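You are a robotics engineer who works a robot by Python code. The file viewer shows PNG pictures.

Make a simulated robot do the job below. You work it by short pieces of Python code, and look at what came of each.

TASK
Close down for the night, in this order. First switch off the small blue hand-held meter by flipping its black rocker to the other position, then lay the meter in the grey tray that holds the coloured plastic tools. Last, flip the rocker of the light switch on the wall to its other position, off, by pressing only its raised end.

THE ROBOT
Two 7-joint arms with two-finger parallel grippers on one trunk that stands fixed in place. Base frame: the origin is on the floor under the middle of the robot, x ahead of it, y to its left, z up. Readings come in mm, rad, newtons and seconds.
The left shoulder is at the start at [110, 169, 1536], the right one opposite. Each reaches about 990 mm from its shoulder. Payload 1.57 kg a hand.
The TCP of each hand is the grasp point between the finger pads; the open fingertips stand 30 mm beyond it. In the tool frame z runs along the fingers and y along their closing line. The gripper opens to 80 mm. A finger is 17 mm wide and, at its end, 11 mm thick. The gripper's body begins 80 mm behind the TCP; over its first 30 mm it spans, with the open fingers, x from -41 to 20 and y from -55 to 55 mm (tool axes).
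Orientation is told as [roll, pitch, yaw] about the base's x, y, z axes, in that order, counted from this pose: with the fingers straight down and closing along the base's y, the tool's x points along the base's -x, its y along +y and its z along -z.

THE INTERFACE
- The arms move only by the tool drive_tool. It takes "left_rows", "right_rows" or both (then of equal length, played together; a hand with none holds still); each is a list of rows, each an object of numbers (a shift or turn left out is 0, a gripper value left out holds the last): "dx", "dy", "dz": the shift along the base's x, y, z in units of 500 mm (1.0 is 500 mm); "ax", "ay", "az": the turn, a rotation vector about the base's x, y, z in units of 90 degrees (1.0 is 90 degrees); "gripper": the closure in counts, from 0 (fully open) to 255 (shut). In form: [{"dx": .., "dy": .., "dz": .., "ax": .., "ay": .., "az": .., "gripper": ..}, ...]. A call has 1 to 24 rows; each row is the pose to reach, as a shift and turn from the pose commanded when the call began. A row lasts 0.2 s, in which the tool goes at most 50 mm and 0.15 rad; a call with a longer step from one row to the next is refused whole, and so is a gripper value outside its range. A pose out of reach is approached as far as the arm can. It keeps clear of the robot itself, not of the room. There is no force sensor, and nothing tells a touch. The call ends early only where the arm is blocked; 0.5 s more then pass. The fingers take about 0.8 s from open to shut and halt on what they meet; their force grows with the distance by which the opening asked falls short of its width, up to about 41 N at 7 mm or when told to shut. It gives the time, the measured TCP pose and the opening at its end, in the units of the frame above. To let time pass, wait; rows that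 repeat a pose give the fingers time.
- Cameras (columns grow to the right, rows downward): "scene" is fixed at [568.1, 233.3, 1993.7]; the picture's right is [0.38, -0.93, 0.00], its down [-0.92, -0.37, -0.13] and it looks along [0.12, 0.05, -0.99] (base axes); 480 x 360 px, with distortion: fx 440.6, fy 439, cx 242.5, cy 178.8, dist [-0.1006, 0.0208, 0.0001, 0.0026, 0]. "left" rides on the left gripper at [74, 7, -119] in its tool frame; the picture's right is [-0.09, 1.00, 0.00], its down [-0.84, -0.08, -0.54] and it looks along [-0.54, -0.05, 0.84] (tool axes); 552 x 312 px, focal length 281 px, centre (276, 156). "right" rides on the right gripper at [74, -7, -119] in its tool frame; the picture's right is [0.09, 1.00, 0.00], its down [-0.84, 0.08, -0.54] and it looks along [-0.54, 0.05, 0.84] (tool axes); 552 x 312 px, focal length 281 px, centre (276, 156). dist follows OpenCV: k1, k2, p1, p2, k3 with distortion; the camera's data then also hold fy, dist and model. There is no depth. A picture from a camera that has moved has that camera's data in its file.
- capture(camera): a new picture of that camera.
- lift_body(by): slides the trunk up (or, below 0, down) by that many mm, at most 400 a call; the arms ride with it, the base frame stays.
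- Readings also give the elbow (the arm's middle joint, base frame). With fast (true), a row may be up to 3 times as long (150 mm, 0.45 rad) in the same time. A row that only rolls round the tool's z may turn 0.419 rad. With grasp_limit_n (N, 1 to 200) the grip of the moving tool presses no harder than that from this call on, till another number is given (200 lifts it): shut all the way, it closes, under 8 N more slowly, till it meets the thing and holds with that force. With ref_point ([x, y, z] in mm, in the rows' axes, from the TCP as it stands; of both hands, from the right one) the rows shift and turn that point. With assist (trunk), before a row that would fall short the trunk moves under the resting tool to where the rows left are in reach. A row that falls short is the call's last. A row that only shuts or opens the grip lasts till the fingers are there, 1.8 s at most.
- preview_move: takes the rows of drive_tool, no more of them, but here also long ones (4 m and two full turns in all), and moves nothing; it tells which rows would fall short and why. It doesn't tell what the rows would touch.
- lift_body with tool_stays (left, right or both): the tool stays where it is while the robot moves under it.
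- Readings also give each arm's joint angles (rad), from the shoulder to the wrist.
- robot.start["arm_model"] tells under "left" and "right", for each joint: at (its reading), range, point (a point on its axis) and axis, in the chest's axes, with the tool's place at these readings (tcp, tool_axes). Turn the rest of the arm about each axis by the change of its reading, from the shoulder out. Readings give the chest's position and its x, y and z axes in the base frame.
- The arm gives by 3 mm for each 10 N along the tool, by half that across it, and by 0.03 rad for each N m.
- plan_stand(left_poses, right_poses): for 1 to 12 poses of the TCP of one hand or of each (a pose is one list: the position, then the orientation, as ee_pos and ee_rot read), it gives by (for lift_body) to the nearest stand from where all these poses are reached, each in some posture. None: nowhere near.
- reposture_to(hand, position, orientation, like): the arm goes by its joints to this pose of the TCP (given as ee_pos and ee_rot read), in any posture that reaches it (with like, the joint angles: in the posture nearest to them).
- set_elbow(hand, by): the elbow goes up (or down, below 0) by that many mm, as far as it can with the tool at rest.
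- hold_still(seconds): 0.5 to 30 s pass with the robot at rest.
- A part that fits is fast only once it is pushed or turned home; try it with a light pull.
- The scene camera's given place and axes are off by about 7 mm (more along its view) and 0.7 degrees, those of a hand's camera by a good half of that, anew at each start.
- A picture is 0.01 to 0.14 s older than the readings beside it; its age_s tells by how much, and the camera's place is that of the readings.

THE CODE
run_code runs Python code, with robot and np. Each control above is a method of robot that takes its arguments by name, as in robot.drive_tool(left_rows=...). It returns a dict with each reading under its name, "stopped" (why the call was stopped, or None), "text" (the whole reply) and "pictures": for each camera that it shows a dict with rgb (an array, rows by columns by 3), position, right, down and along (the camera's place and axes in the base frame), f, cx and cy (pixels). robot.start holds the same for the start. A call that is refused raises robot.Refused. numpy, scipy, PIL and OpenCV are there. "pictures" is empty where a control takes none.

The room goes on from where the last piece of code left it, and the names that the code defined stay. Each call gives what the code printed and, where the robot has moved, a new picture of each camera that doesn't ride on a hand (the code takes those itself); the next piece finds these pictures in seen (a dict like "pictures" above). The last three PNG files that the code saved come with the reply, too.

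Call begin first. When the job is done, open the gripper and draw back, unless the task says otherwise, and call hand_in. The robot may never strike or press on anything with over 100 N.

Request:
begin()

```text
The code runs in /workdir/runs/start0.
t: 0.0
left_ee_pos: [638.1, 32.8, 1283.6]
left_ee_rot: [-0.002, 0.001, 0.001]
left_opening: 79.9
left_joint angles: [0.574, 0.653, -0.506, 0.08, 0.372, -0.689, 0.592]
left_elbow: [473.9, 142.9, 1501.1]
right_ee_pos: [406.9, -170.0, 1037.5]
right_ee_rot: [0.0, 0.003, 0.001]
right_opening: 80.0
right_joint angles: [0.155, 0.122, 0.604, 0.644, 1.71, -0.688, 0.949]
right_elbow: [293.6, -325.5, 1260.1]
trunk travel left (down, up): [-850.0, 40.0]
chest position: [4.5, -0.2, 1450.7]
chest axes: [[1.0, 0.0, -0.0027], [0.0, 1.0, 0.0003], [0.0027, -0.0003, 1.0]]
at 0 s; pictures: scene
```

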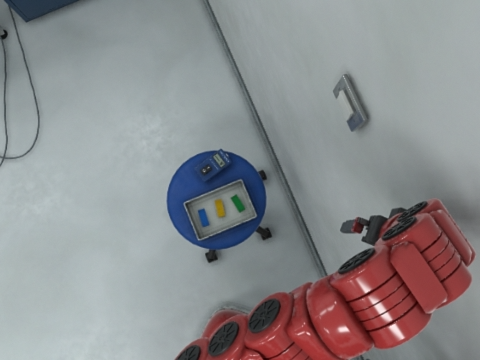

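```python
from PIL import Image
import json
print(robot.start.keys())
print(robot.start['text'])
print(robot.start['arm_model'])
def save(p,name,scale=2,crop=None):
    im=Image.fromarray(np.asarray(p['rgb']).astype(np.uint8))
    if crop: im=im.crop(crop)
    im=im.resize((int(im.width*scale),int(im.height*scale)),Image.BICUBIC)
    im.save(name)
for c in ['scene','left','right']:
    r=robot.capture(camera=c)
    p=r['pictures'][c]
    print(c,{k:v for k,v in p.items() if k!='rgb'})
    save(p,c+'.png',3 if c=='scene' else 2)
```

```text
dict_keys(['stopped', 'text', 't', 'left_ee_pos', 'left_ee_rot', 'left_opening', 'left_joint angles', 'left_elbow', 'right_ee_pos', 'right_ee_rot', 'right_opening', 'right_joint angles', 'right_elbow', 'trunk travel left (down, up)', 'chest position', 'chest axes', 'pictures', 'arm_model'])
t: 0.0
left_ee_pos: [638.1, 32.8, 1283.6]
left_ee_rot: [-0.002, 0.001, 0.001]
left_opening: 79.9
left_joint angles: [0.574, 0.653, -0.506, 0.08, 0.372, -0.689, 0.592]
left_elbow: [473.9, 142.9, 1501.1]
right_ee_pos: [406.9, -170.0, 1037.5]
right_ee_rot: [0.0, 0.003, 0.001]
right_opening: 80.0
right_joint angles: [0.155, 0.122, 0.604, 0.644, 1.71, -0.688, 0.949]
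right_elbow: [293.6, -325.5, 1260.1]
trunk travel left (down, up): [-850.0, 40.0]
chest position: [4.5, -0.2, 1450.7]
chest axes: [[1.0, 0.0, -0.0027], [0.0, 1.0, 0.0003], [0.0027, -0.0003, 1.0]]
{'left': {'at': [0.57352, 0.65188, -0.50667, 0.08063, 0.37193, -0.69028, 0.59097], 'range': [[-2.46091, 2.46091], [-0.41888, 0.64577], [-0.62832, 0.62832], [-0.29671, 0.64577], [-2.86234, 2.86234], [-0.68068, 0.68068], [-3.00197, 3.00197]], 'point': [[105.8, 169.9, 85.8], [182.2, 218.9, -60.0], [281.3, 249.7, -19.2], [471.0, 142.4, 52.3], [512.8, 114.3, 80.2], [630.1, 35.7, 51.9], [630.5, 35.5, -8.1]], 'axis': [[-0.0027, 0.0003, 1.0], [1.6278, -2.5199, 0.0053], [-0.6358, -0.4069, 1.8521], [-1.4904, -3.4853, -1.2773], [-0.726, 0.488, -0.4846], [-1.6715, -2.4912, -0.0048], [-0.006, 0.0021, 1.0]], 'slides': [False, False, False, False, False, False, False], 'tcp': [631.4, 35.2, -163.1], 'tool_axes': [[-1.0, 0.0, -0.006], [0.0, 1.0, -0.0021], [0.006, -0.0021, -1.0]]}, 'right': {'at': [0.15568, 0.12147, 0.60458, 0.6435, 1.71007, -0.68714, 0.94998], 'range': [[-2.46091, 2.46091], [-0.41888, 0.64577], [-0.62832, 0.62832], [-0.29671, 0.64577], [-2.86234, 2.86234], [-0.68068, 0.68068], [-3.00197, 3.00197]], 'point': [[105.8, -168.9, 85.9], [126.9, -172.2, -112.1], [159.1, -210.3, -210.0], [289.7, -325.1, -191.3], [319.2, -283.7, -164.1], [401.4, -169.0, -194.1], [401.5, -169.1, -254.1]], 'axis': [[0.0027, -0.0003, -1.0], [-0.4652, -2.9637, -0.0003], [-1.8439, 0.2895, -0.7184], [-1.5471, -1.1898, 3.4916], [0.5123, 0.7178, 0.4716], [2.4393, -1.7464, 0.0083], [0.0027, -0.001, -1.0]], 'slides': [False, False, False, False, False, False, False], 'tcp': [402.0, -169.2, -409.1], 'tool_axes': [[-1.0, 0.0005, -0.0027], [0.0005, 1.0, -0.001], [0.0027, -0.001, -1.0]]}}
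scene {'position': array([ 568.1,  233.3, 1993.7]), 'right': array([ 0.3773, -0.9261,  0.    ]), 'down': array([-0.9188, -0.3743, -0.1255]), 'along': array([ 0.1162,  0.0473, -0.9921]), 'f': 440.6, 'cx': 242.5, 'cy': 178.8, 'fy': 439.0, 'dist': array([-1.006e-01,  2.080e-02,  1.000e-04,  2.600e-03,  0.000e+00]), 'model': 'radial', 'age_s': 0.037}
left {'position': array([ 563.9,   41.1, 1402.7]), 'right': array([ 9.350e-02,  9.957e-01, -4.000e-04]), 'down': array([ 0.837 , -0.0784,  0.5415]), 'along': array([ 0.5391, -0.0509, -0.8407]), 'f': 280.9, 'cx': 276.0, 'cy': 156.0, 'age_s': 0.034}
right {'position': array([ 334.7, -176. , 1157.3]), 'right': array([-9.160e-02,  9.958e-01, -4.000e-04]), 'down': array([0.839 , 0.0774, 0.5384]), 'along': array([ 0.5363,  0.0491, -0.8426]), 'f': 280.9, 'cx': 276.0, 'cy': 156.0, 'age_s': 0.05}
at 0 s; pictures: scene.png, left.png, right.png
```

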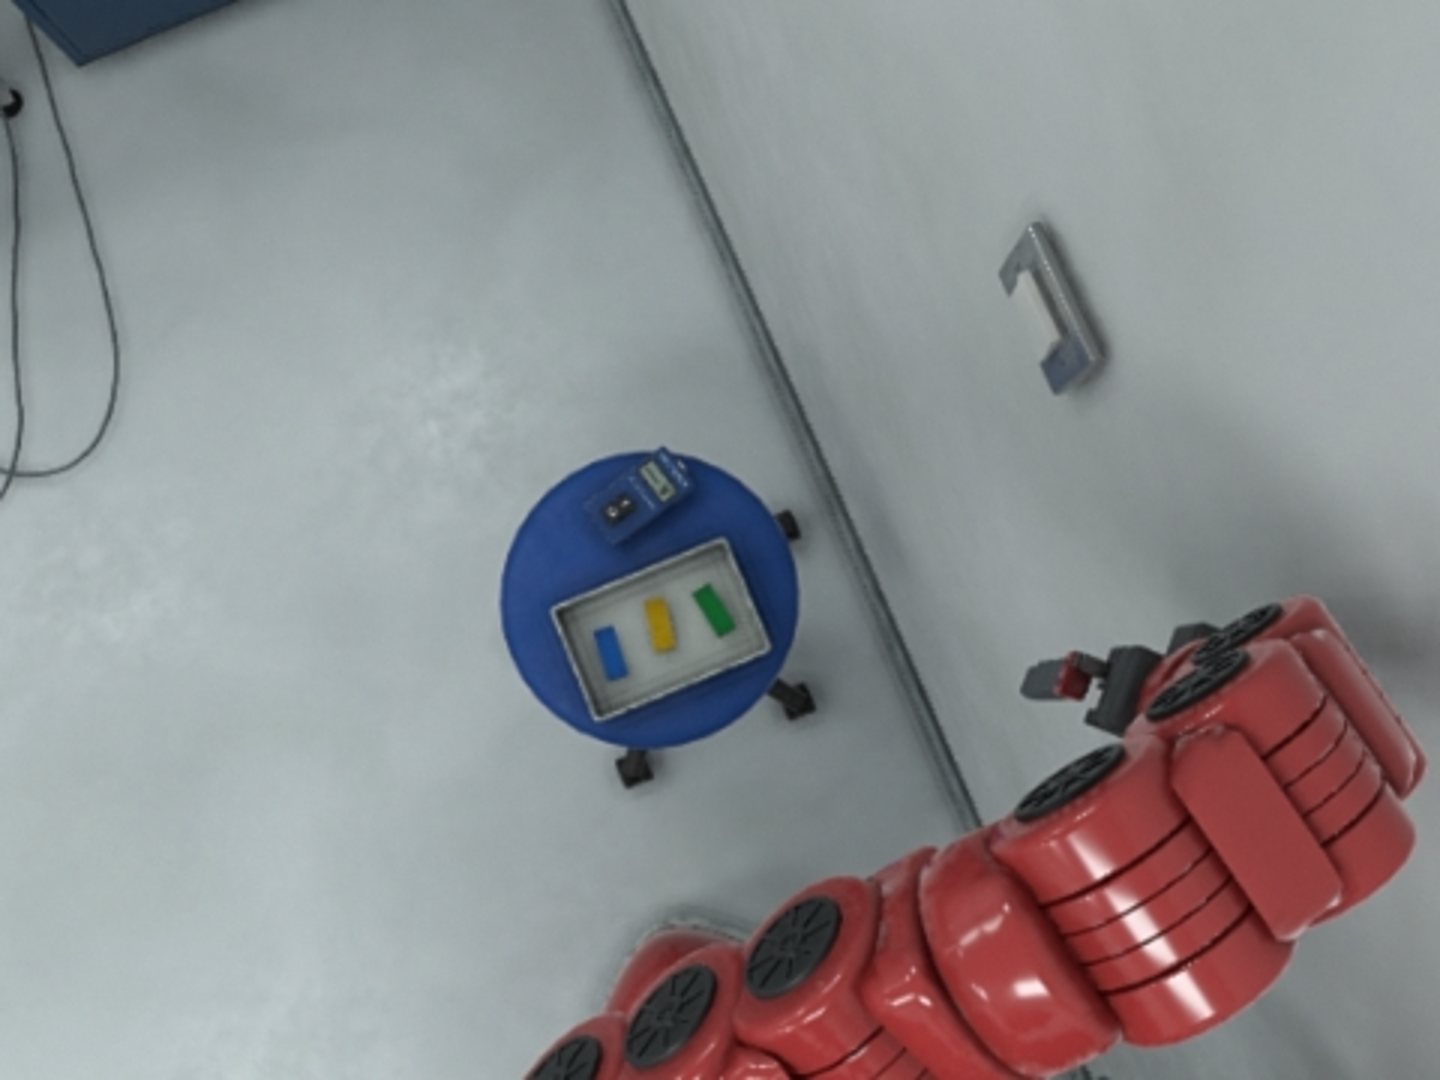

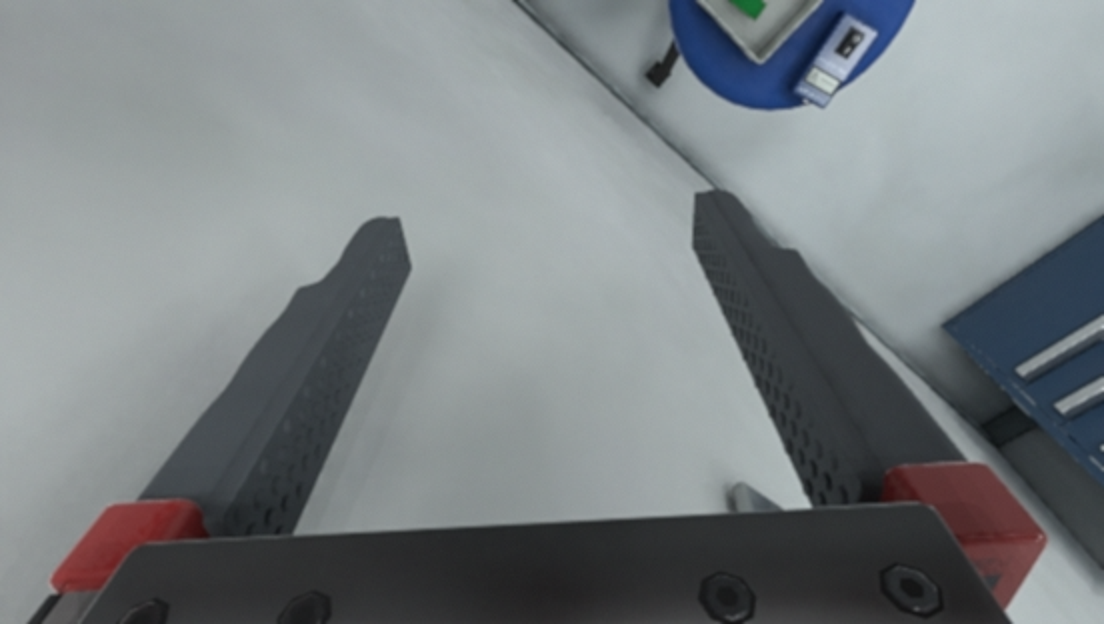

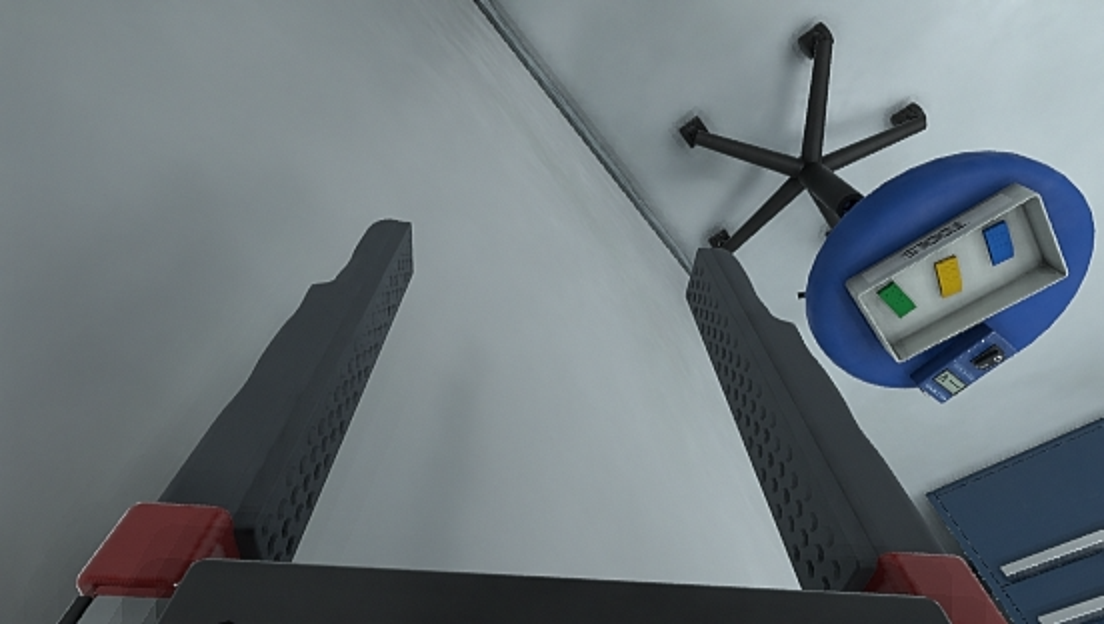

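```python
import cv2
from scipy.spatial.transform import Rotation as Rot
np.set_printoptions(precision=3,suppress=True)
def ray(p,u,v):
    fy=p.get('fy',p['f'])
    if 'dist' in p and p['dist'] is not None:
        K=np.array([[p['f'],0,p['cx']],[0,fy,p['cy']],[0,0,1.]])
        x,y=cv2.undistortPoints(np.array([[[u,v]]],float),K,np.array(p['dist'],float))[0,0]
    else:
        x,y=(u-p['cx'])/p['f'],(v-p['cy'])/fy
    d=np.array(p['right'])*x+np.array(p['down'])*y+np.array(p['along'])
    return np.array(p['position'],float),d/np.linalg.norm(d)
def proj(p,X):
    X=np.atleast_2d(np.array(X,float))-p['position']
    c=np.stack([X@p['right'],X@p['down'],X@p['along']],1)
    fy=p.get('fy',p['f'])
    K=np.array([[p['f'],0,p['cx']],[0,fy,p['cy']],[0,0,1.]])
    return cv2.projectPoints(c,np.zeros(3),np.zeros(3),K,np.array(p.get('dist',np.zeros(5)),float))[0][:,0]
def tri(*obs):
    A=np.zeros((3,3));b=np.zeros(3);rs=[]
    for p,u,v in obs:
        o,d=ray(p,u,v);M=np.eye(3)-np.outer(d,d);A+=M;b+=M@o;rs.append((o,M))
    X=np.linalg.solve(A,b)
    return X,[round(float(np.linalg.norm(M@(X-o))),1) for o,M in rs]
def onz(p,u,v,z):
    o,d=ray(p,u,v);return o+d*(z-o[2])/d[2]
P0={c:robot.capture(camera=c)['pictures'][c] for c in ['scene','left','right']}
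S,L,R=P0['scene'],P0['left'],P0['right']
print('rocker',tri((S,619/3,510/3),(L,850/2,42/2),(R,988/2,357/2)))
print('display',tri((S,657/3,481/3),(L,822/2,80/2),(R,948/2,383/2)))
print('green',tri((S,714/3,610/3),(R,896/2,299/2)))
print('yellow',tri((S,659/3,624/3),(R,948/2,275/2)))
print('blue',tri((S,610/3,653/3),(R,998/2,243/2)))
print('tray corner',tri((S,724/3,539/3),(R,899/2,363/2),(L,760/2,64/2)))
for u,v in [(615,0),(800,440),(975,825)]:
    print('wall',onz(S,u/3,v/3,0))
for u,v in [(478,0),(690,265)]:
    print('wallR',onz(R,u/2,v/2,0))
for u,v in [(515,0),(715,188),(980,430)]:
    print('wallL',onz(L,u/2,v/2,0))
print('switch corner',tri((S,1037/3,222/3),(L,740/2,485/2)),tri((S,1102/3,360/3),(L,740/2,485/2)),tri((S,1060/3,393/3),(L,740/2,485/2)))
save(S,'a.png',8,(160,140,280,260))
save(S,'b.png',10,(310,60,390,150))
save(R,'c.png',6,(390,60,552,220))
```

```text
rocker (array([711.021, 419.56 , 585.943]), [4.5, 9.5, 5.6])
display (array([757.273, 392.822, 582.333]), [3.7, 10.0, 7.5])
green (array([656.424, 284.297, 558.725]), [0.9, 0.9])
yellow (array([619.288, 334.332, 556.548]), [0.3, 0.3])
blue (array([570.8  , 370.898, 559.094]), [1.3, 1.3])
tray corner (array([724.174, 301.977, 595.417]), [3.7, 4.9, 8.0])
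wall [1552.999  834.009    0.   ]
wall [982.274 281.795   0.   ]
wall [ 537.739 -176.857    0.   ]
wallR [ 418.257 -302.776    0.   ]
wallR [913.009 198.449   0.   ]
wallL [647.6   -48.534   0.   ]
wallL [1121.112  413.994    0.   ]
wallL [2080.136 1374.222    0.   ]
switch corner (array([ 971.381,  161.526, 1075.658]), [6.8, 6.8]) (array([ 844.505,  111.172, 1187.577]), [18.2, 18.2]) (array([ 820.57 ,  117.534, 1196.234]), [3.7, 3.7])
at 0 s; pictures: a.png, b.png, c.png
```

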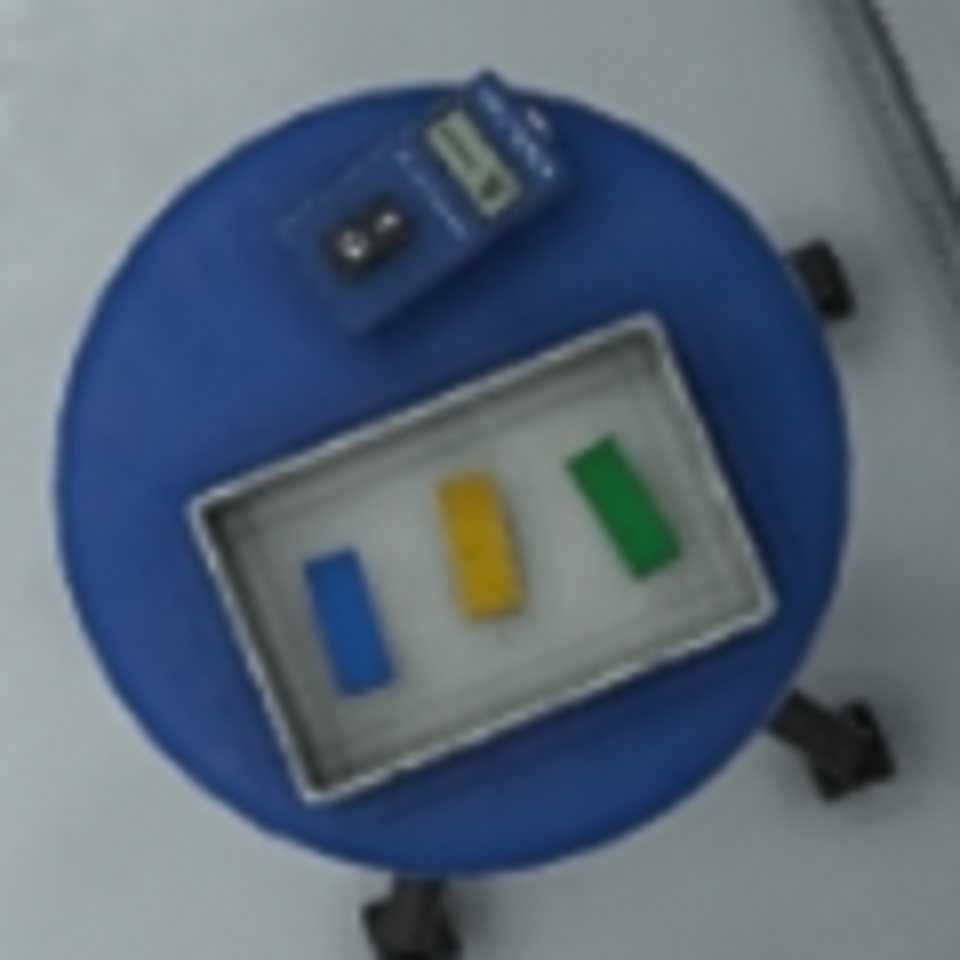

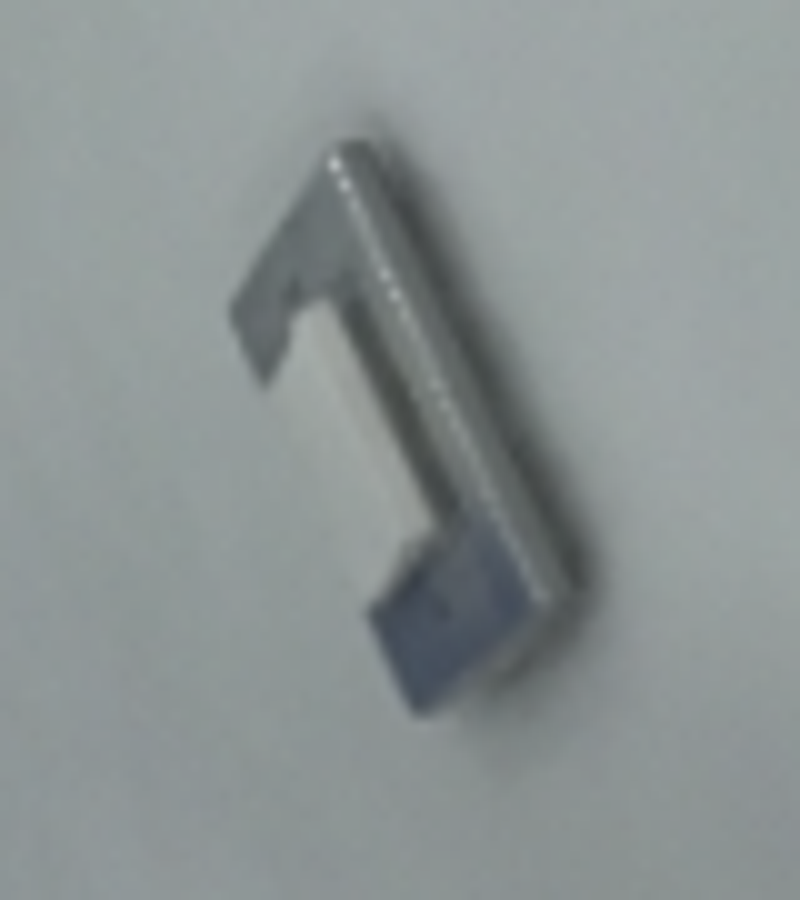

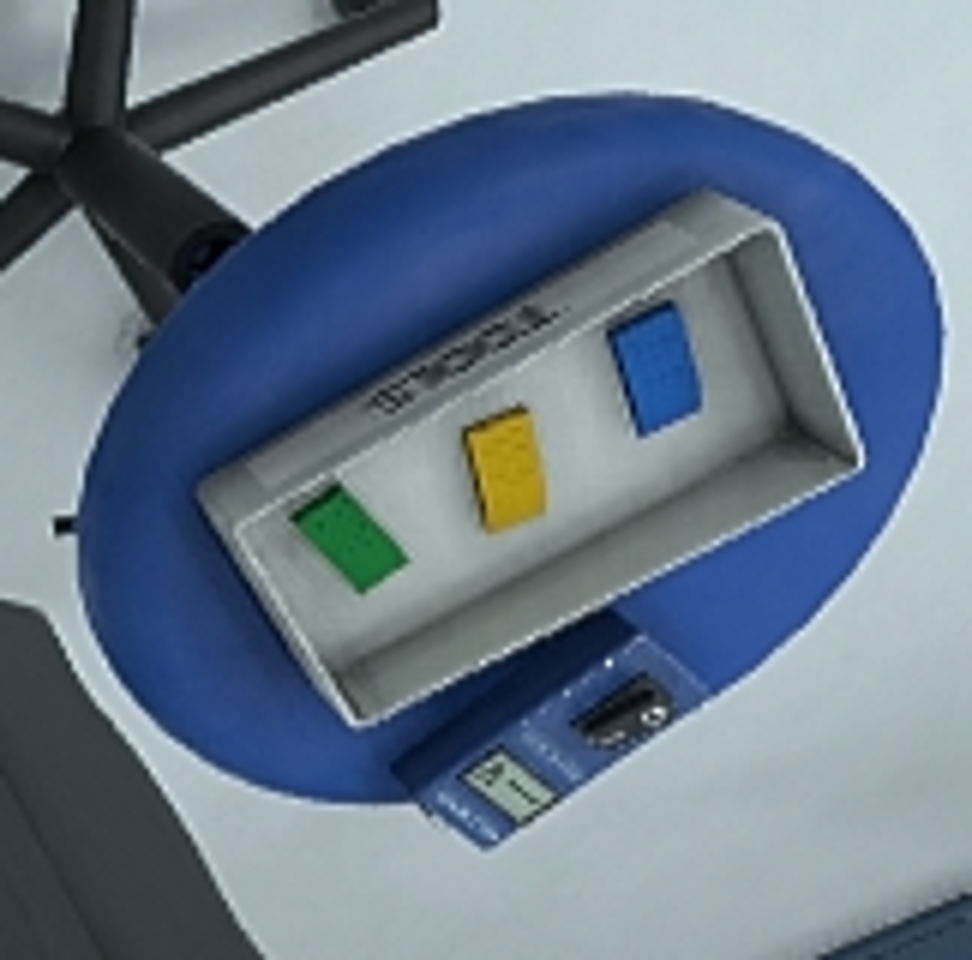

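```python
R0=np.diag([-1.,1,-1])
def rpy2R(r): return Rot.from_euler('xyz',r).as_matrix()@R0
def R2rpy(Rm): return Rot.from_matrix(Rm@R0.T).as_euler('xyz')
def yawR(deg,pitch=0,roll=0): return rpy2R(np.radians([roll,pitch,deg]))
st=robot.start
cmd={h:[np.array(st[h+'_ee_pos'],float),rpy2R(st[h+'_ee_rot'])] for h in ['left','right']}
last=st
def mkrows(h,pos,Rm=None,step=40,astep=0.12,n=None,grip=None):
    p0,Ra=cmd[h]
    if Rm is None: Rm=Ra
    d=np.array(pos,float)-p0; rv=Rot.from_matrix(Rm@Ra.T).as_rotvec()
    if n is None: n=max(1,int(np.ceil(max(np.linalg.norm(d)/step,np.linalg.norm(rv)/astep))))
    rows=[]
    for i in range(1,n+1):
        f=i/n
        r=dict(zip(['dx','dy','dz'],map(float,d*f/500)));r.update(zip(['ax','ay','az'],map(float,rv*f/(np.pi/2))))
        if grip is not None: r['gripper']=grip
        rows.append(r)
    return rows
def prev(h,pos,Rm=None):
    r=robot.preview_move(**{h+'_rows':mkrows(h,pos,Rm,n=12)})
    print(r['text']);return r
def pose(pos,Rm): return [float(x) for x in list(pos)+list(R2rpy(Rm))]
r=prev('left',[600,300,1283])
print(r.keys())
r=prev('right',[357,-120,1037])
for yaw in [-30,60,150,-120]:
    print(yaw,robot.plan_stand(left_poses=[pose([711,420,610],yawR(yaw)),pose([730,410,570],yawR(yaw)),pose([640,340,570],yawR(yaw-20)),pose([640,340,800],yawR(yaw))])['text'])
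```

```text
left hand would fall short: row 2, 3, 4, 5, 6, 7, 8, 9, 10, 11, 12 (row 2: joint 2, 6 at its end (1 is at the shoulder); short by 23.0 mm and 0.0 rad; no clear posture reaches the last pose from here; it does with the tool turned by [-0.262, 0.0, 0.0] rad about the base axes; with assist the robot looks for a place from which the rows are in reach)
dict_keys(['stopped', 'text', 'left hand would fall short', 'pictures'])
right hand would fall short: row 1, 2, 3, 4, 5, 6, 7, 8, 9, 10, 11, 12 (row 1: joint 3, 4, 6 at its end (1 is at the shoulder); short by 5.0 mm and 0.0 rad; no clear posture reaches the last pose from here; it does with the tool turned by [0.192, 0.192, 0.0] rad about the base axes; with assist the robot looks for a place from which the rows are in reach)
-30 by: None
60 by: None
150 by: None
-120 by: None
at 0 s; pictures: scene
```

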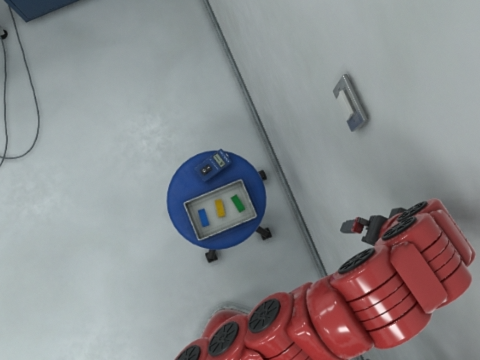

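```python
from scipy.optimize import least_squares
AM=robot.start['arm_model']
def fk(h,q,chest=np.array([4.5,-0.2,1450.7])):
    m=AM[h];Rm=np.eye(3);t=np.zeros(3);pts=[]
    for i in range(7):
        a=np.array(m['axis'][i]);p=np.array(m['point'][i])
        pts.append(Rm@p+t+chest)
        Ri=Rot.from_rotvec(a*(q[i]-m['at'][i])).as_matrix()
        t=Rm@(p-Ri@p)+t;Rm=Rm@Ri
    return Rm@np.array(m['tcp'])+t+chest,Rm@np.array(m['tool_axes']).T,np.array(pts)
def ik(h,pos,Rm,cz,q0=None,tries=12,seed=0):
    rg=np.array(AM[h]['range']);rng=np.random.default_rng(seed);ch=np.array([4.5,-0.2,cz]);out=[]
    sc=np.array([np.linalg.norm(a) for a in AM[h]['axis']])
    def res(q):
        p,Rq,_=fk(h,q,ch)
        return np.r_[(p-pos)/300,Rot.from_matrix(Rq@Rm.T).as_rotvec()]
    for k in range(tries):
        s=np.clip(q0,rg[:,0]+1e-3,rg[:,1]-1e-3) if (q0 is not None and k==0) else rng.uniform(rg[:,0],rg[:,1])
        o=least_squares(res,s,bounds=(rg[:,0],rg[:,1]),max_nfev=60)
        out.append((np.linalg.norm(o.fun)*300,o.x))
    out.sort(key=lambda x:x[0]);return out
print(fk('left',np.zeros(7)))
for yaw in [-30,150]:
  for z in [570,610,700,800]:
    print(yaw,z,robot.plan_stand(left_poses=[pose([711,420,z],yawR(yaw))])['text'],robot.plan_stand(left_poses=[pose([640,340,z],yawR(yaw))])['text'])
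import time
t0=time.time()
for cz in [650,750,850,950,1050]:
    o=ik('left',np.array([730,410,570.]),yawR(-30),cz,tries=4)
    print(cz,[(round(e,1),q) for e,q in o[:2]])
print(time.time()-t0)
```

```text
(array([137.953, 141.542, 672.543]), array([[-1.   ,  0.   ,  0.003],
       [ 0.   ,  1.   , -0.   ],
       [-0.003, -0.   , -1.   ]]), array([[ 110.3  ,  169.7  , 1536.5  ],
       [ 201.149,  169.612, 1390.754],
       [ 201.464,  141.601, 1282.821],
       [ 229.838,  141.579, 1055.211],
       [ 230.015,  141.567,  997.633],
       [ 137.177,  141.596,  887.546],
       [ 137.455,  141.546,  827.545]]))
-30 570 by: None by: -500.0
-30 610 by: None by: -500.0
-30 700 by: None by: -400.0
-30 800 by: None by: -300.0
150 570 by: None by: -500.0
150 610 by: None by: -500.0
150 700 by: None by: -400.0
150 800 by: None by: -300.0
650 [(np.float64(68.8), array([ 0.515,  0.646, -0.063,  0.065,  0.053, -0.681, -0.89 ])), (np.float64(76.3), array([ 0.774,  0.646, -0.257, -0.157, -2.862,  0.377,  2.24 ]))]
750 [(np.float64(43.4), array([ 0.512,  0.571, -0.068,  0.104,  0.021, -0.681, -0.89 ])), (np.float64(43.4), array([ 0.512,  0.571, -0.068,  0.104,  0.021, -0.681, -0.89 ]))]
850 [(np.float64(35.4), array([ 0.51 ,  0.492, -0.072,  0.147, -0.016, -0.667, -0.898])), (np.float64(35.4), array([ 0.51 ,  0.492, -0.072,  0.147, -0.016, -0.667, -0.898]))]
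950 [(np.float64(43.5), array([ 0.51 ,  0.432, -0.073,  0.147, -0.041, -0.603, -0.906])), (np.float64(43.5), array([ 0.51 ,  0.432, -0.073,  0.147, -0.041, -0.603, -0.906]))]
1050 [(np.float64(66.1), array([ 0.512,  0.374, -0.072,  0.147, -0.061, -0.533, -0.915])), (np.float64(66.1), array([ 0.512,  0.374, -0.072,  0.147, -0.061, -0.533, -0.915]))]
2.4928011894226074
at 0 s; pictures: scene
```

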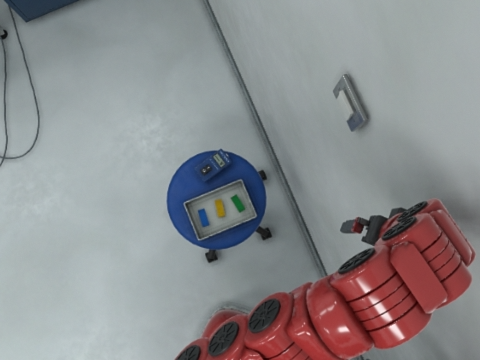

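```python
def sync(r,hands=('left','right')):
    global last
    last=r
    for h in hands: cmd[h]=[np.array(r[h+'_ee_pos'],float),rpy2R(r[h+'_ee_rot'])]
def show(r,h='left'):
    e=np.array(r[h+'_elbow'])
    print(h,'stopped',r['stopped'],'t',r['t'],'pos',r[h+'_ee_pos'],'rot',np.degrees(r[h+'_ee_rot']).round(1),'open',r[h+'_opening'],'q',r[h+'_joint angles'],'elbow',e,'chest',r['chest position'])
def swing(h,deg):
    p,Rm=cmd[h];sh=np.array([110.,169 if h=='left' else -169,0])
    Z=Rot.from_euler('z',deg,degrees=True).as_matrix()
    q=np.array(last[h+'_joint angles']);q[0]+=np.radians(deg)*(1 if h=='left' else -1)
    r=robot.reposture_to(hand=h,position=[float(x) for x in Z@(p-sh)+sh],orientation=[float(x) for x in R2rpy(Z@Rm)],like=[float(x) for x in q])
    sync(r);show(r,h);return r
try:
    r=swing('left',30)
except robot.Refused as e: print('refused',e)
try:
    r=swing('right',28)
except robot.Refused as e: print('refused',e)
for c in ['left','right']:
    p=robot.capture(camera=c)['pictures'][c];P0[c+'1']=p
    save(p,c+'.png',2)
```

```text
left stopped None t 1.8 pos [637.6, 314.7, 1281.5] rot [ 0.1  0.2 30. ] open 79.9 q [1.073, 0.642, -0.494, 0.086, 0.346, -0.696, 0.586] elbow [ 445.8  326.6 1497.4] chest [4.6, 0.3, 1450.7]
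right stopped None t 4.1 pos [374.7, -29.0, 1037.7] rot [-0.2  0.1 27.7] open 80.0 q [-0.34, 0.12, 0.593, 0.642, 1.689, -0.695, 0.951] elbow [ 345.9 -218.2 1255.3] chest [2.5, 0.8, 1451.0]
at 4 s; pictures: scene, left.png, right.png
```

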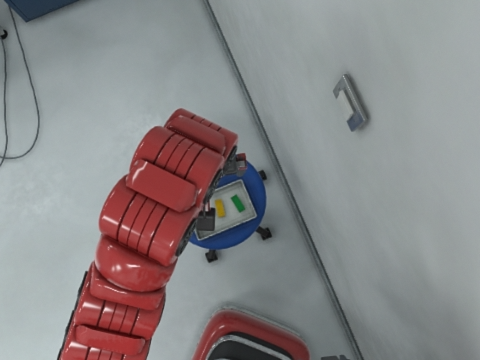

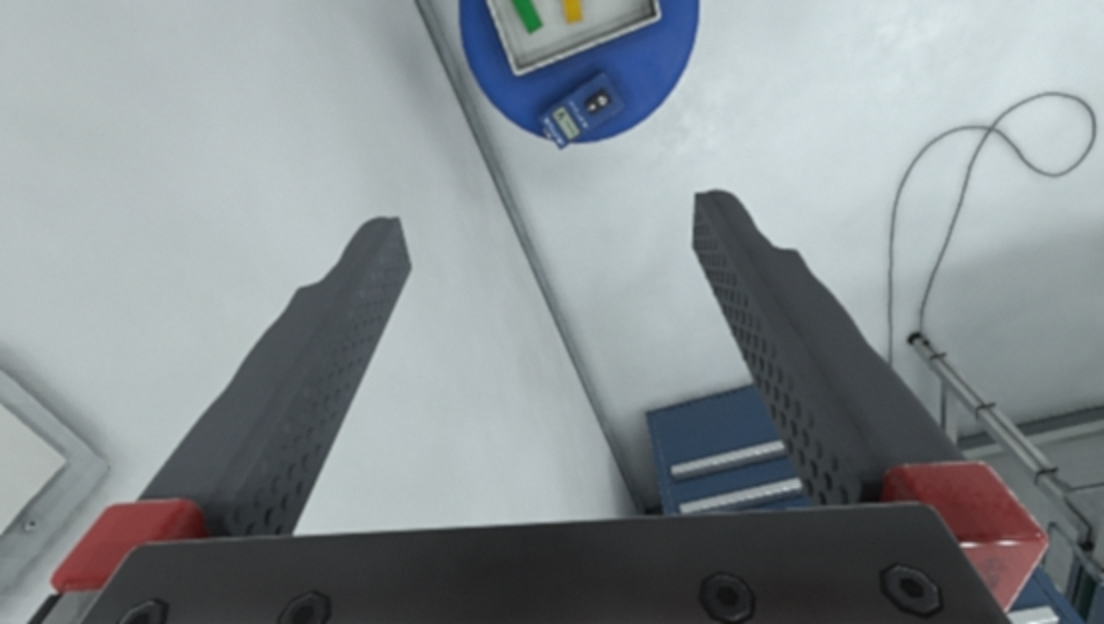

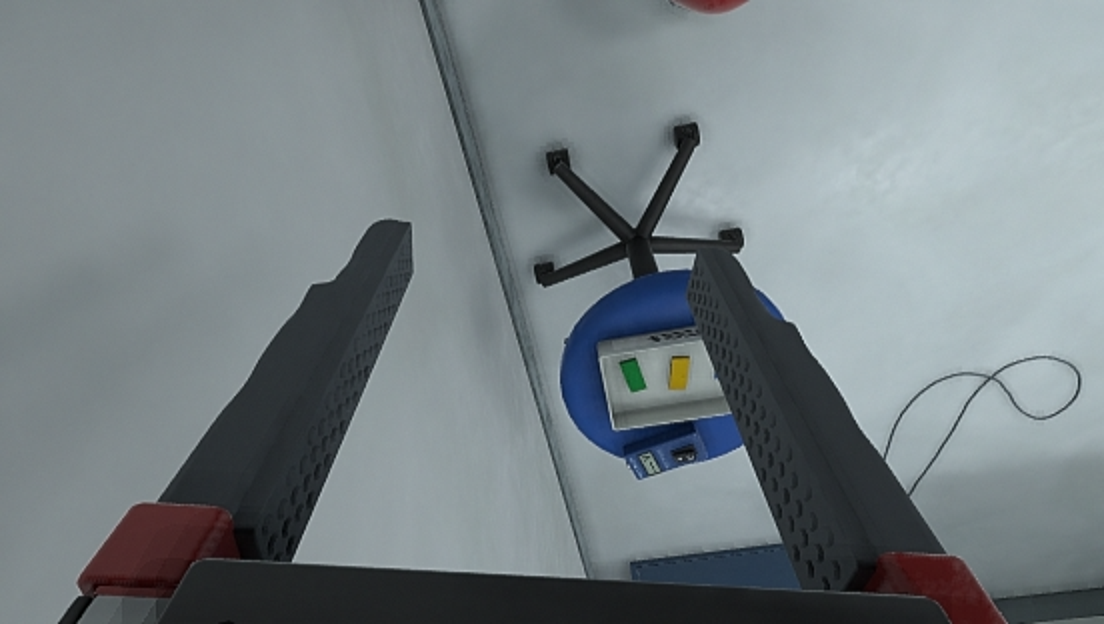

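```python
r=robot.lift_body(by=-400);sync(r);show(r);show(r,'right')
PIC={}
def cap(c,name=None,scale=2,crop=None):
    r=robot.capture(camera=c);p=r['pictures'][c]
    if name:
        PIC[name]=p;save(p,name+'.png',scale,crop)
    return p
cap('left','L2');cap('right','R2')
```

```text
left stopped None t 9.5 pos [636.7, 315.2, 883.1] rot [ 0.1  0.2 30. ] open 79.9 q [1.073, 0.649, -0.494, 0.079, 0.36, -0.691, 0.583] elbow [ 442.   327.  1103.8] chest [3.5, 0.3, 1051.3]
right stopped None t 9.5 pos [374.2, -30.2, 638.5] rot [-0.1  0.2 27.7] open 80.0 q [-0.346, 0.12, 0.606, 0.641, 1.7, -0.688, 0.949] elbow [ 347.  -216.3  856.3] chest [3.5, 0.3, 1051.3]
at 9 s; pictures: scene, L2.png, R2.png
```

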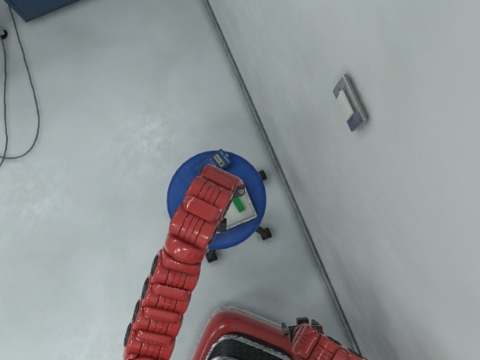

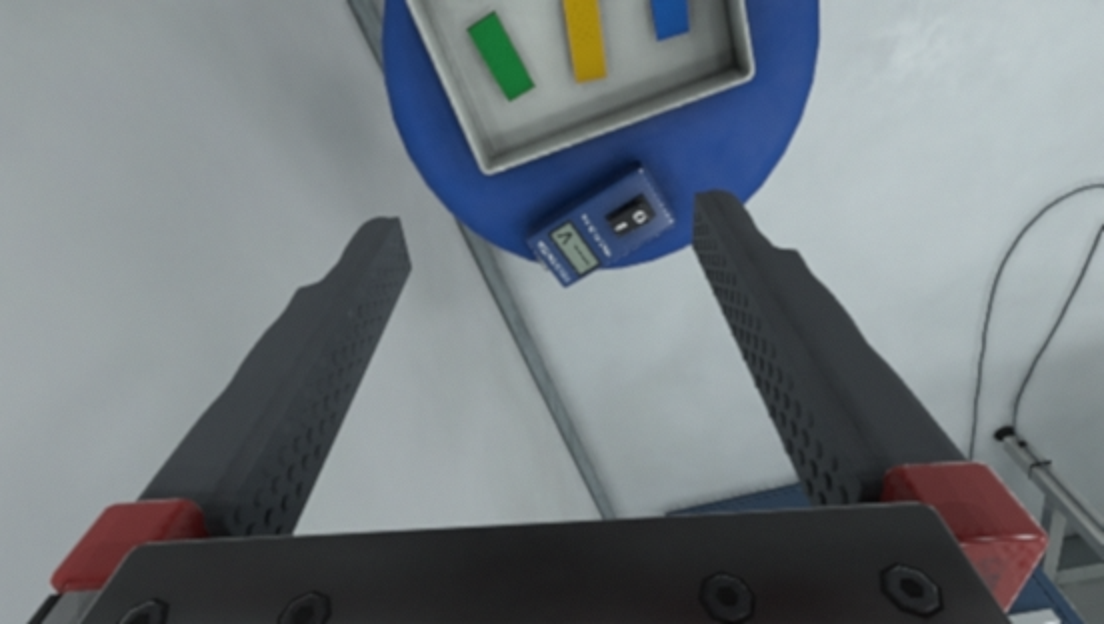

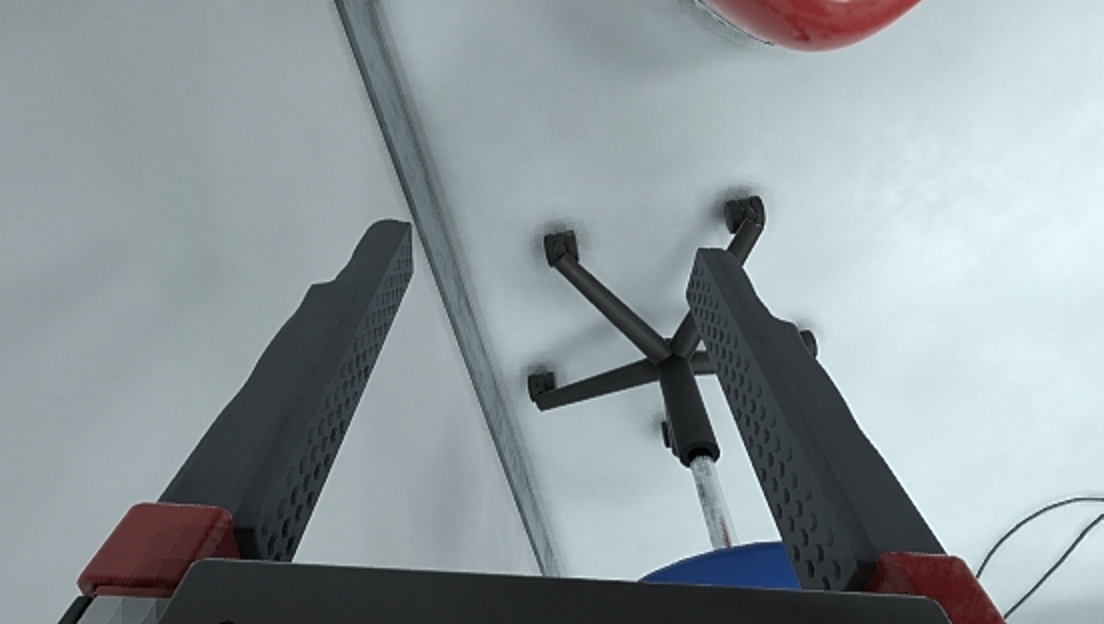

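```python
r=robot.lift_body(by=-150);sync(r);show(r);show(r,'right')
cap('left','L3');cap('right','R3')
def go(h,pos,Rm=None,step=40,astep=0.12,grip=None,verbose=True,**kw):
    global last
    if Rm is None: Rm=cmd[h][1]
    pos=np.array(pos,float)
    rows=mkrows(h,pos,Rm,step,astep,grip=grip)
    assert len(rows)<=24,len(rows)
    r=robot.drive_tool(**{h+'_rows':rows},**kw)
    last=r
    err=np.array(r[h+'_ee_pos'])-pos; ea=np.linalg.norm(Rot.from_matrix(rpy2R(r[h+'_ee_rot'])@Rm.T).as_rotvec())
    cmd[h]=[pos,Rm]
    if r['stopped']: print(r['text']); sync(r,(h,))
    if verbose: show(r,h);print('   err',err,round(ea,3))
    return r
```

```text
left stopped None t 11.7 pos [636.3, 314.6, 733.5] rot [ 0.1  0.1 30. ] open 79.9 q [1.075, 0.649, -0.496, 0.08, 0.36, -0.691, 0.585] elbow [441.9 327.1 950.2] chest [2.5, -0.5, 900.8]
right stopped None t 11.7 pos [373.4, -29.3, 488.7] rot [-0.1  0.1 27.7] open 80.0 q [-0.349, 0.122, 0.606, 0.639, 1.7, -0.689, 0.949] elbow [ 346.8 -215.7  706.4] chest [2.5, -0.5, 900.8]
at 12 s; pictures: scene, L3.png, R3.png
```

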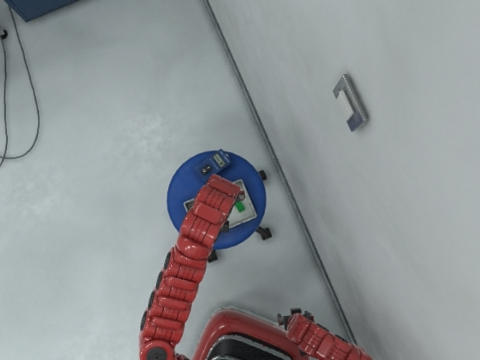

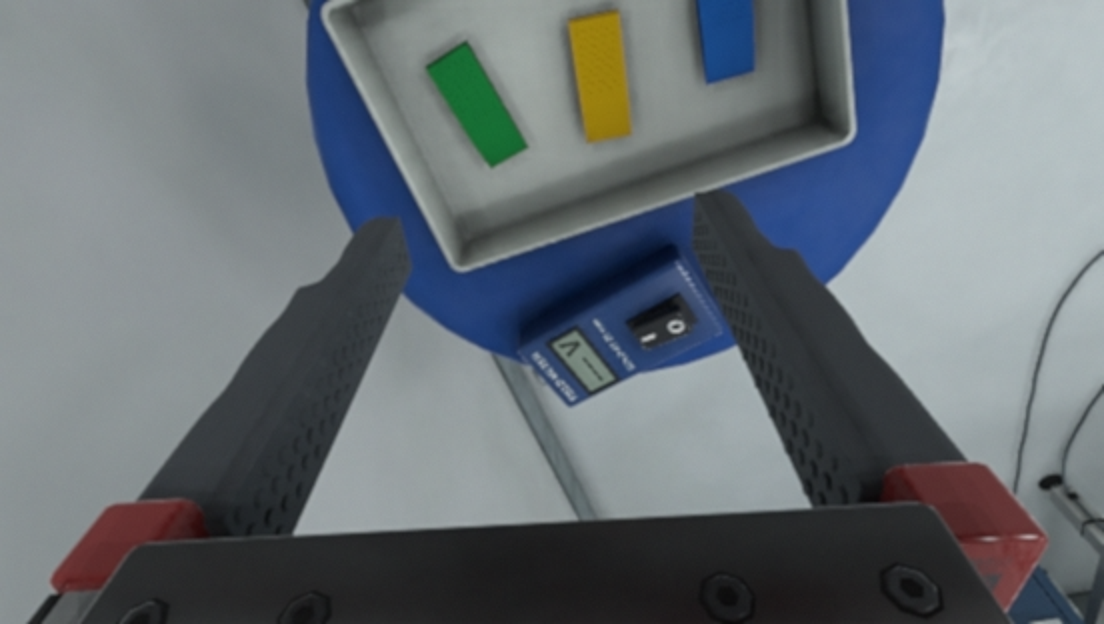

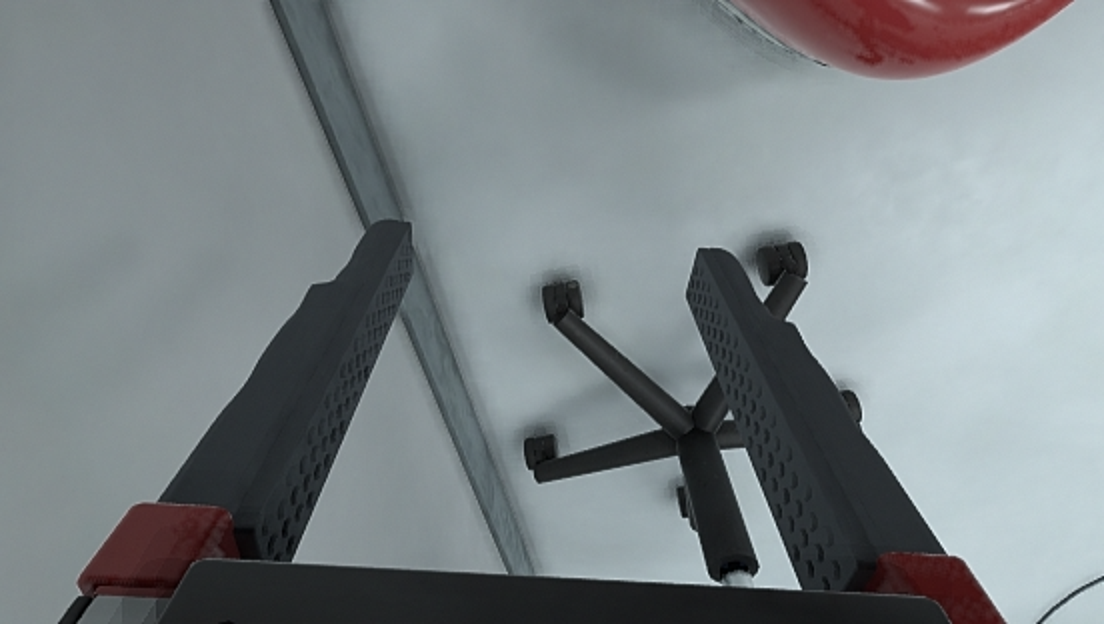

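```python
for pos,Rm in [([680,390,665],yawR(25,-12)),([700,425,650],yawR(-30,-20)),([700,425,650],yawR(60,-10,-10))]:
    prev('left',pos,Rm)
r=go('left',[680,390,665],yawR(25,-12))
cap('left','L4')
save(PIC['L4'],'a.png',6,(190,40,370,190))
```

```text
every row is in reach
every row is in reach
every row is in reach
left stopped None t 13.3 pos [677.6, 390.6, 664.3] rot [ -0.2 -12.1  25.3] open 79.9 q [1.171, 0.583, -0.529, 0.075, 0.089, -0.583, 0.363] elbow [435.7 354.2 887. ] chest [2.3, 0.6, 893.7]
   err [-2.4  0.6 -0.7] 0.006
at 13 s; pictures: scene, L4.png, a.png
```

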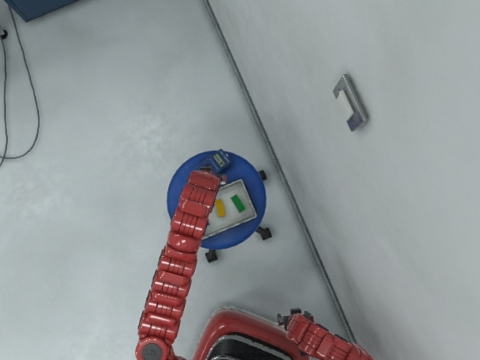

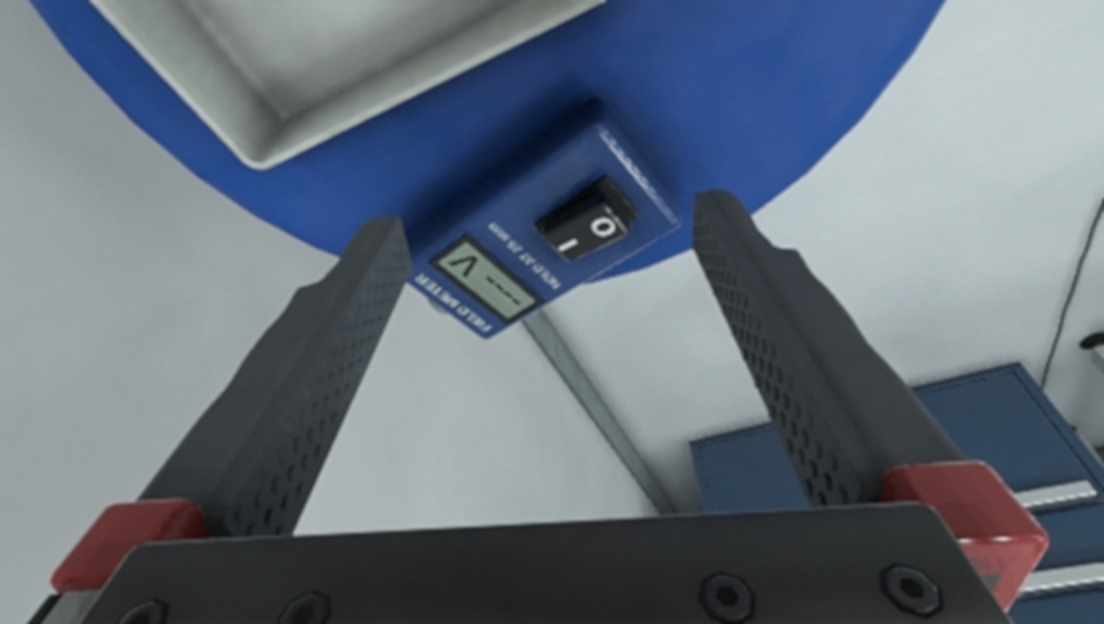

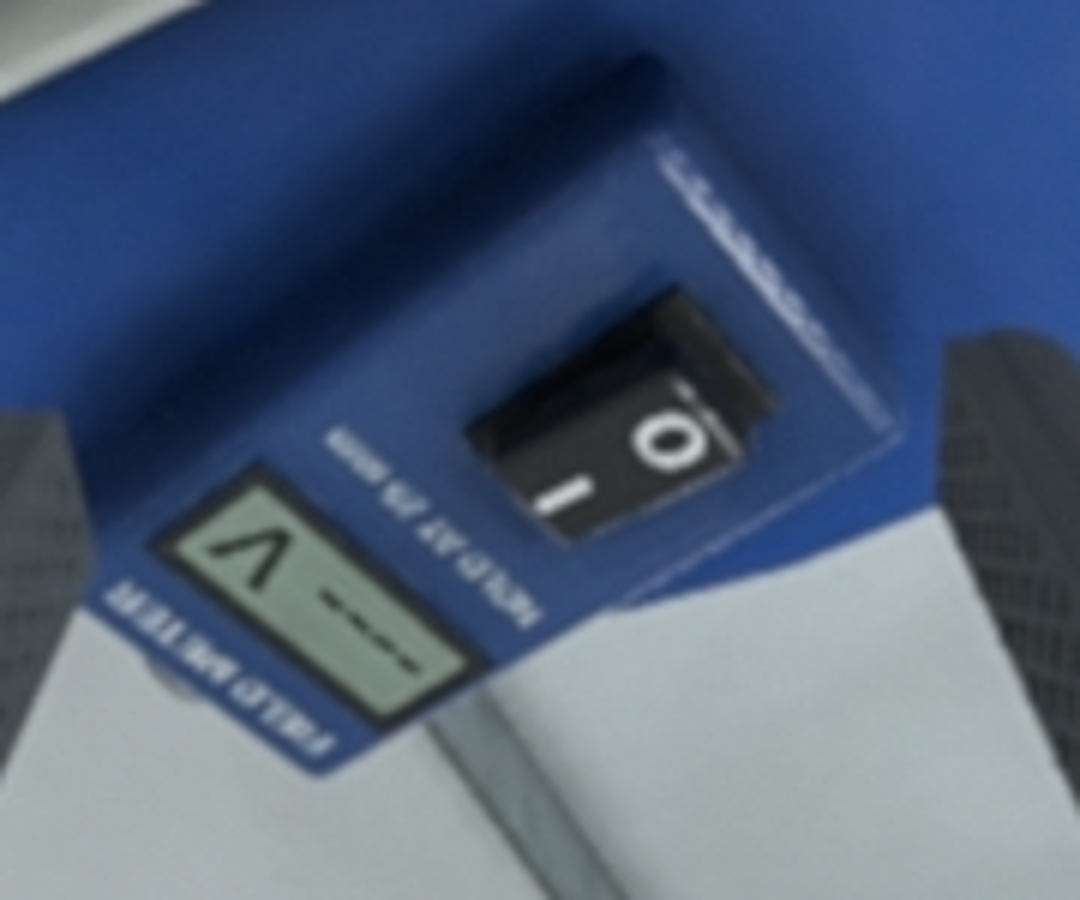

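```python
r=go('left',[700,425,655],yawR(60,-10,-10))
cap('left','L5')
r=go('left',[700,425,655],yawR(-30,-18))
cap('left','L6')
```

```text
left stopped None t 15.0 pos [700.2, 425.5, 654.8] rot [-10.1  -9.7  60.1] open 79.9 q [1.028, 0.553, -0.4, 0.084, 0.059, -0.572, 0.829] elbow [446.8 372.7 870.1] chest [2.4, 0.7, 893.7]
   err [ 0.2  0.5 -0.2] 0.005
left stopped None t 18.1 pos [699.2, 426.6, 654.9] rot [ -0.2 -18.2 -29.7] open 79.9 q [0.949, 0.56, -0.276, 0.063, 0.312, -0.571, -0.84] elbow [444.4 404.9 876.4] chest [2.4, 0.8, 893.7]
   err [-0.8  1.6 -0.1] 0.006
at 18 s; pictures: scene, L5.png, L6.png
```

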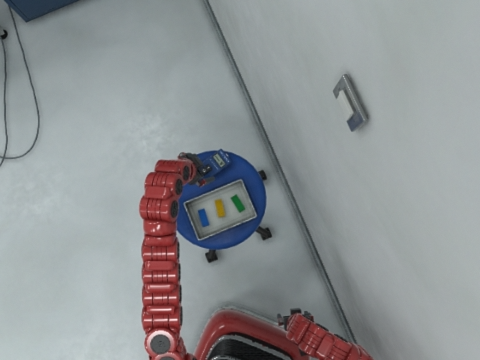

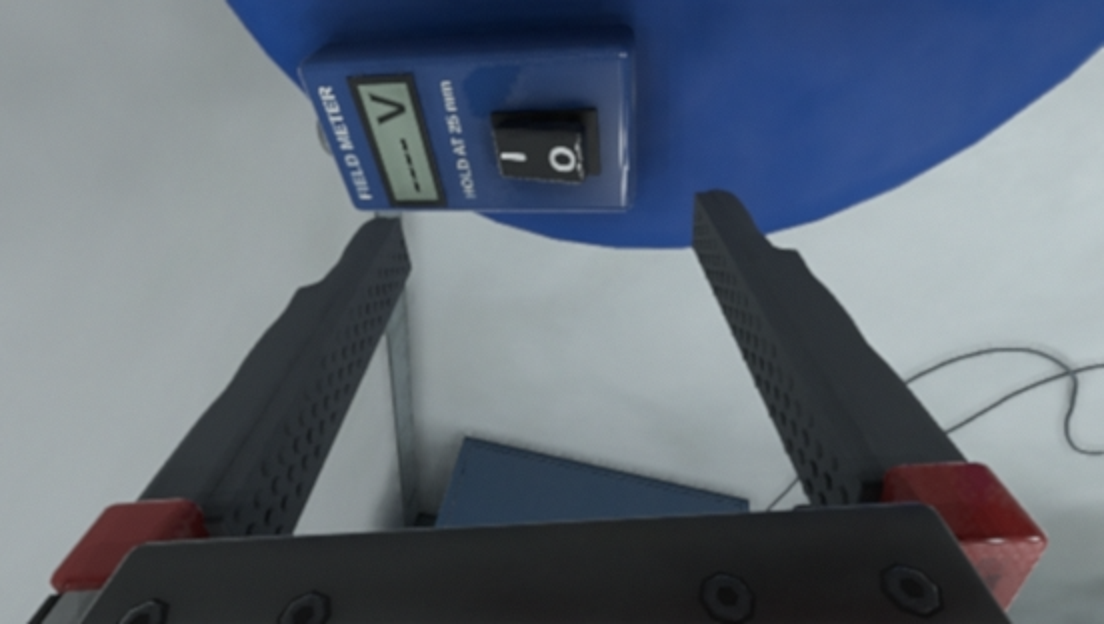

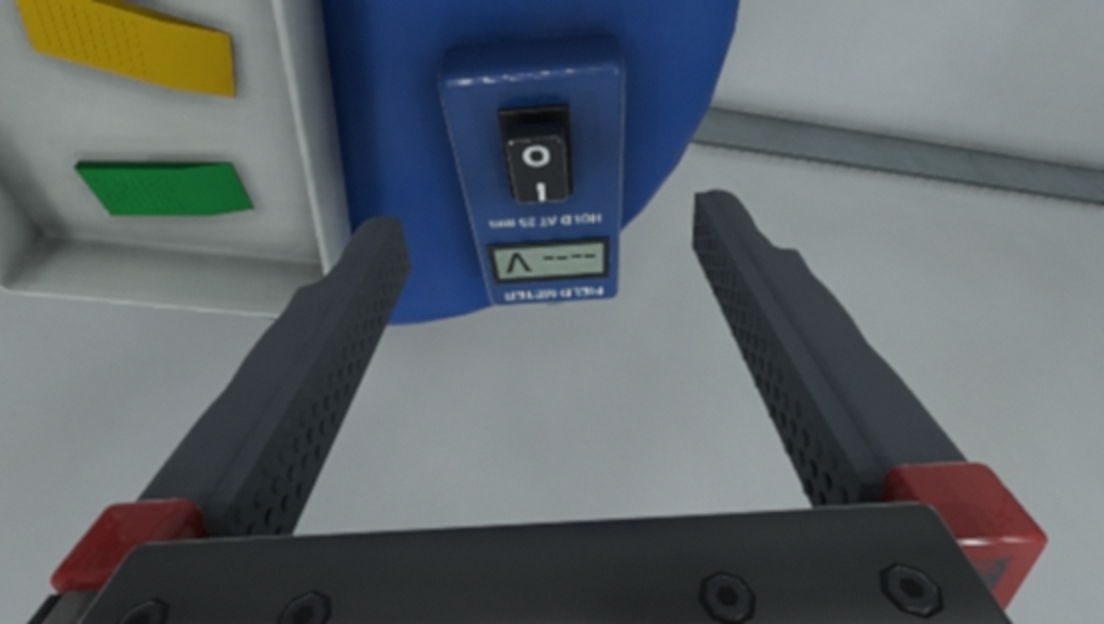

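```python
save(PIC['L5'],'a.png',6,(145,5,325,125))
save(PIC['L6'],'b.png',6,(190,10,350,160))
save(PIC['L3'],'c.png',6,(220,100,380,210))
```

```text
at 18 s; pictures: a.png, b.png, c.png
```

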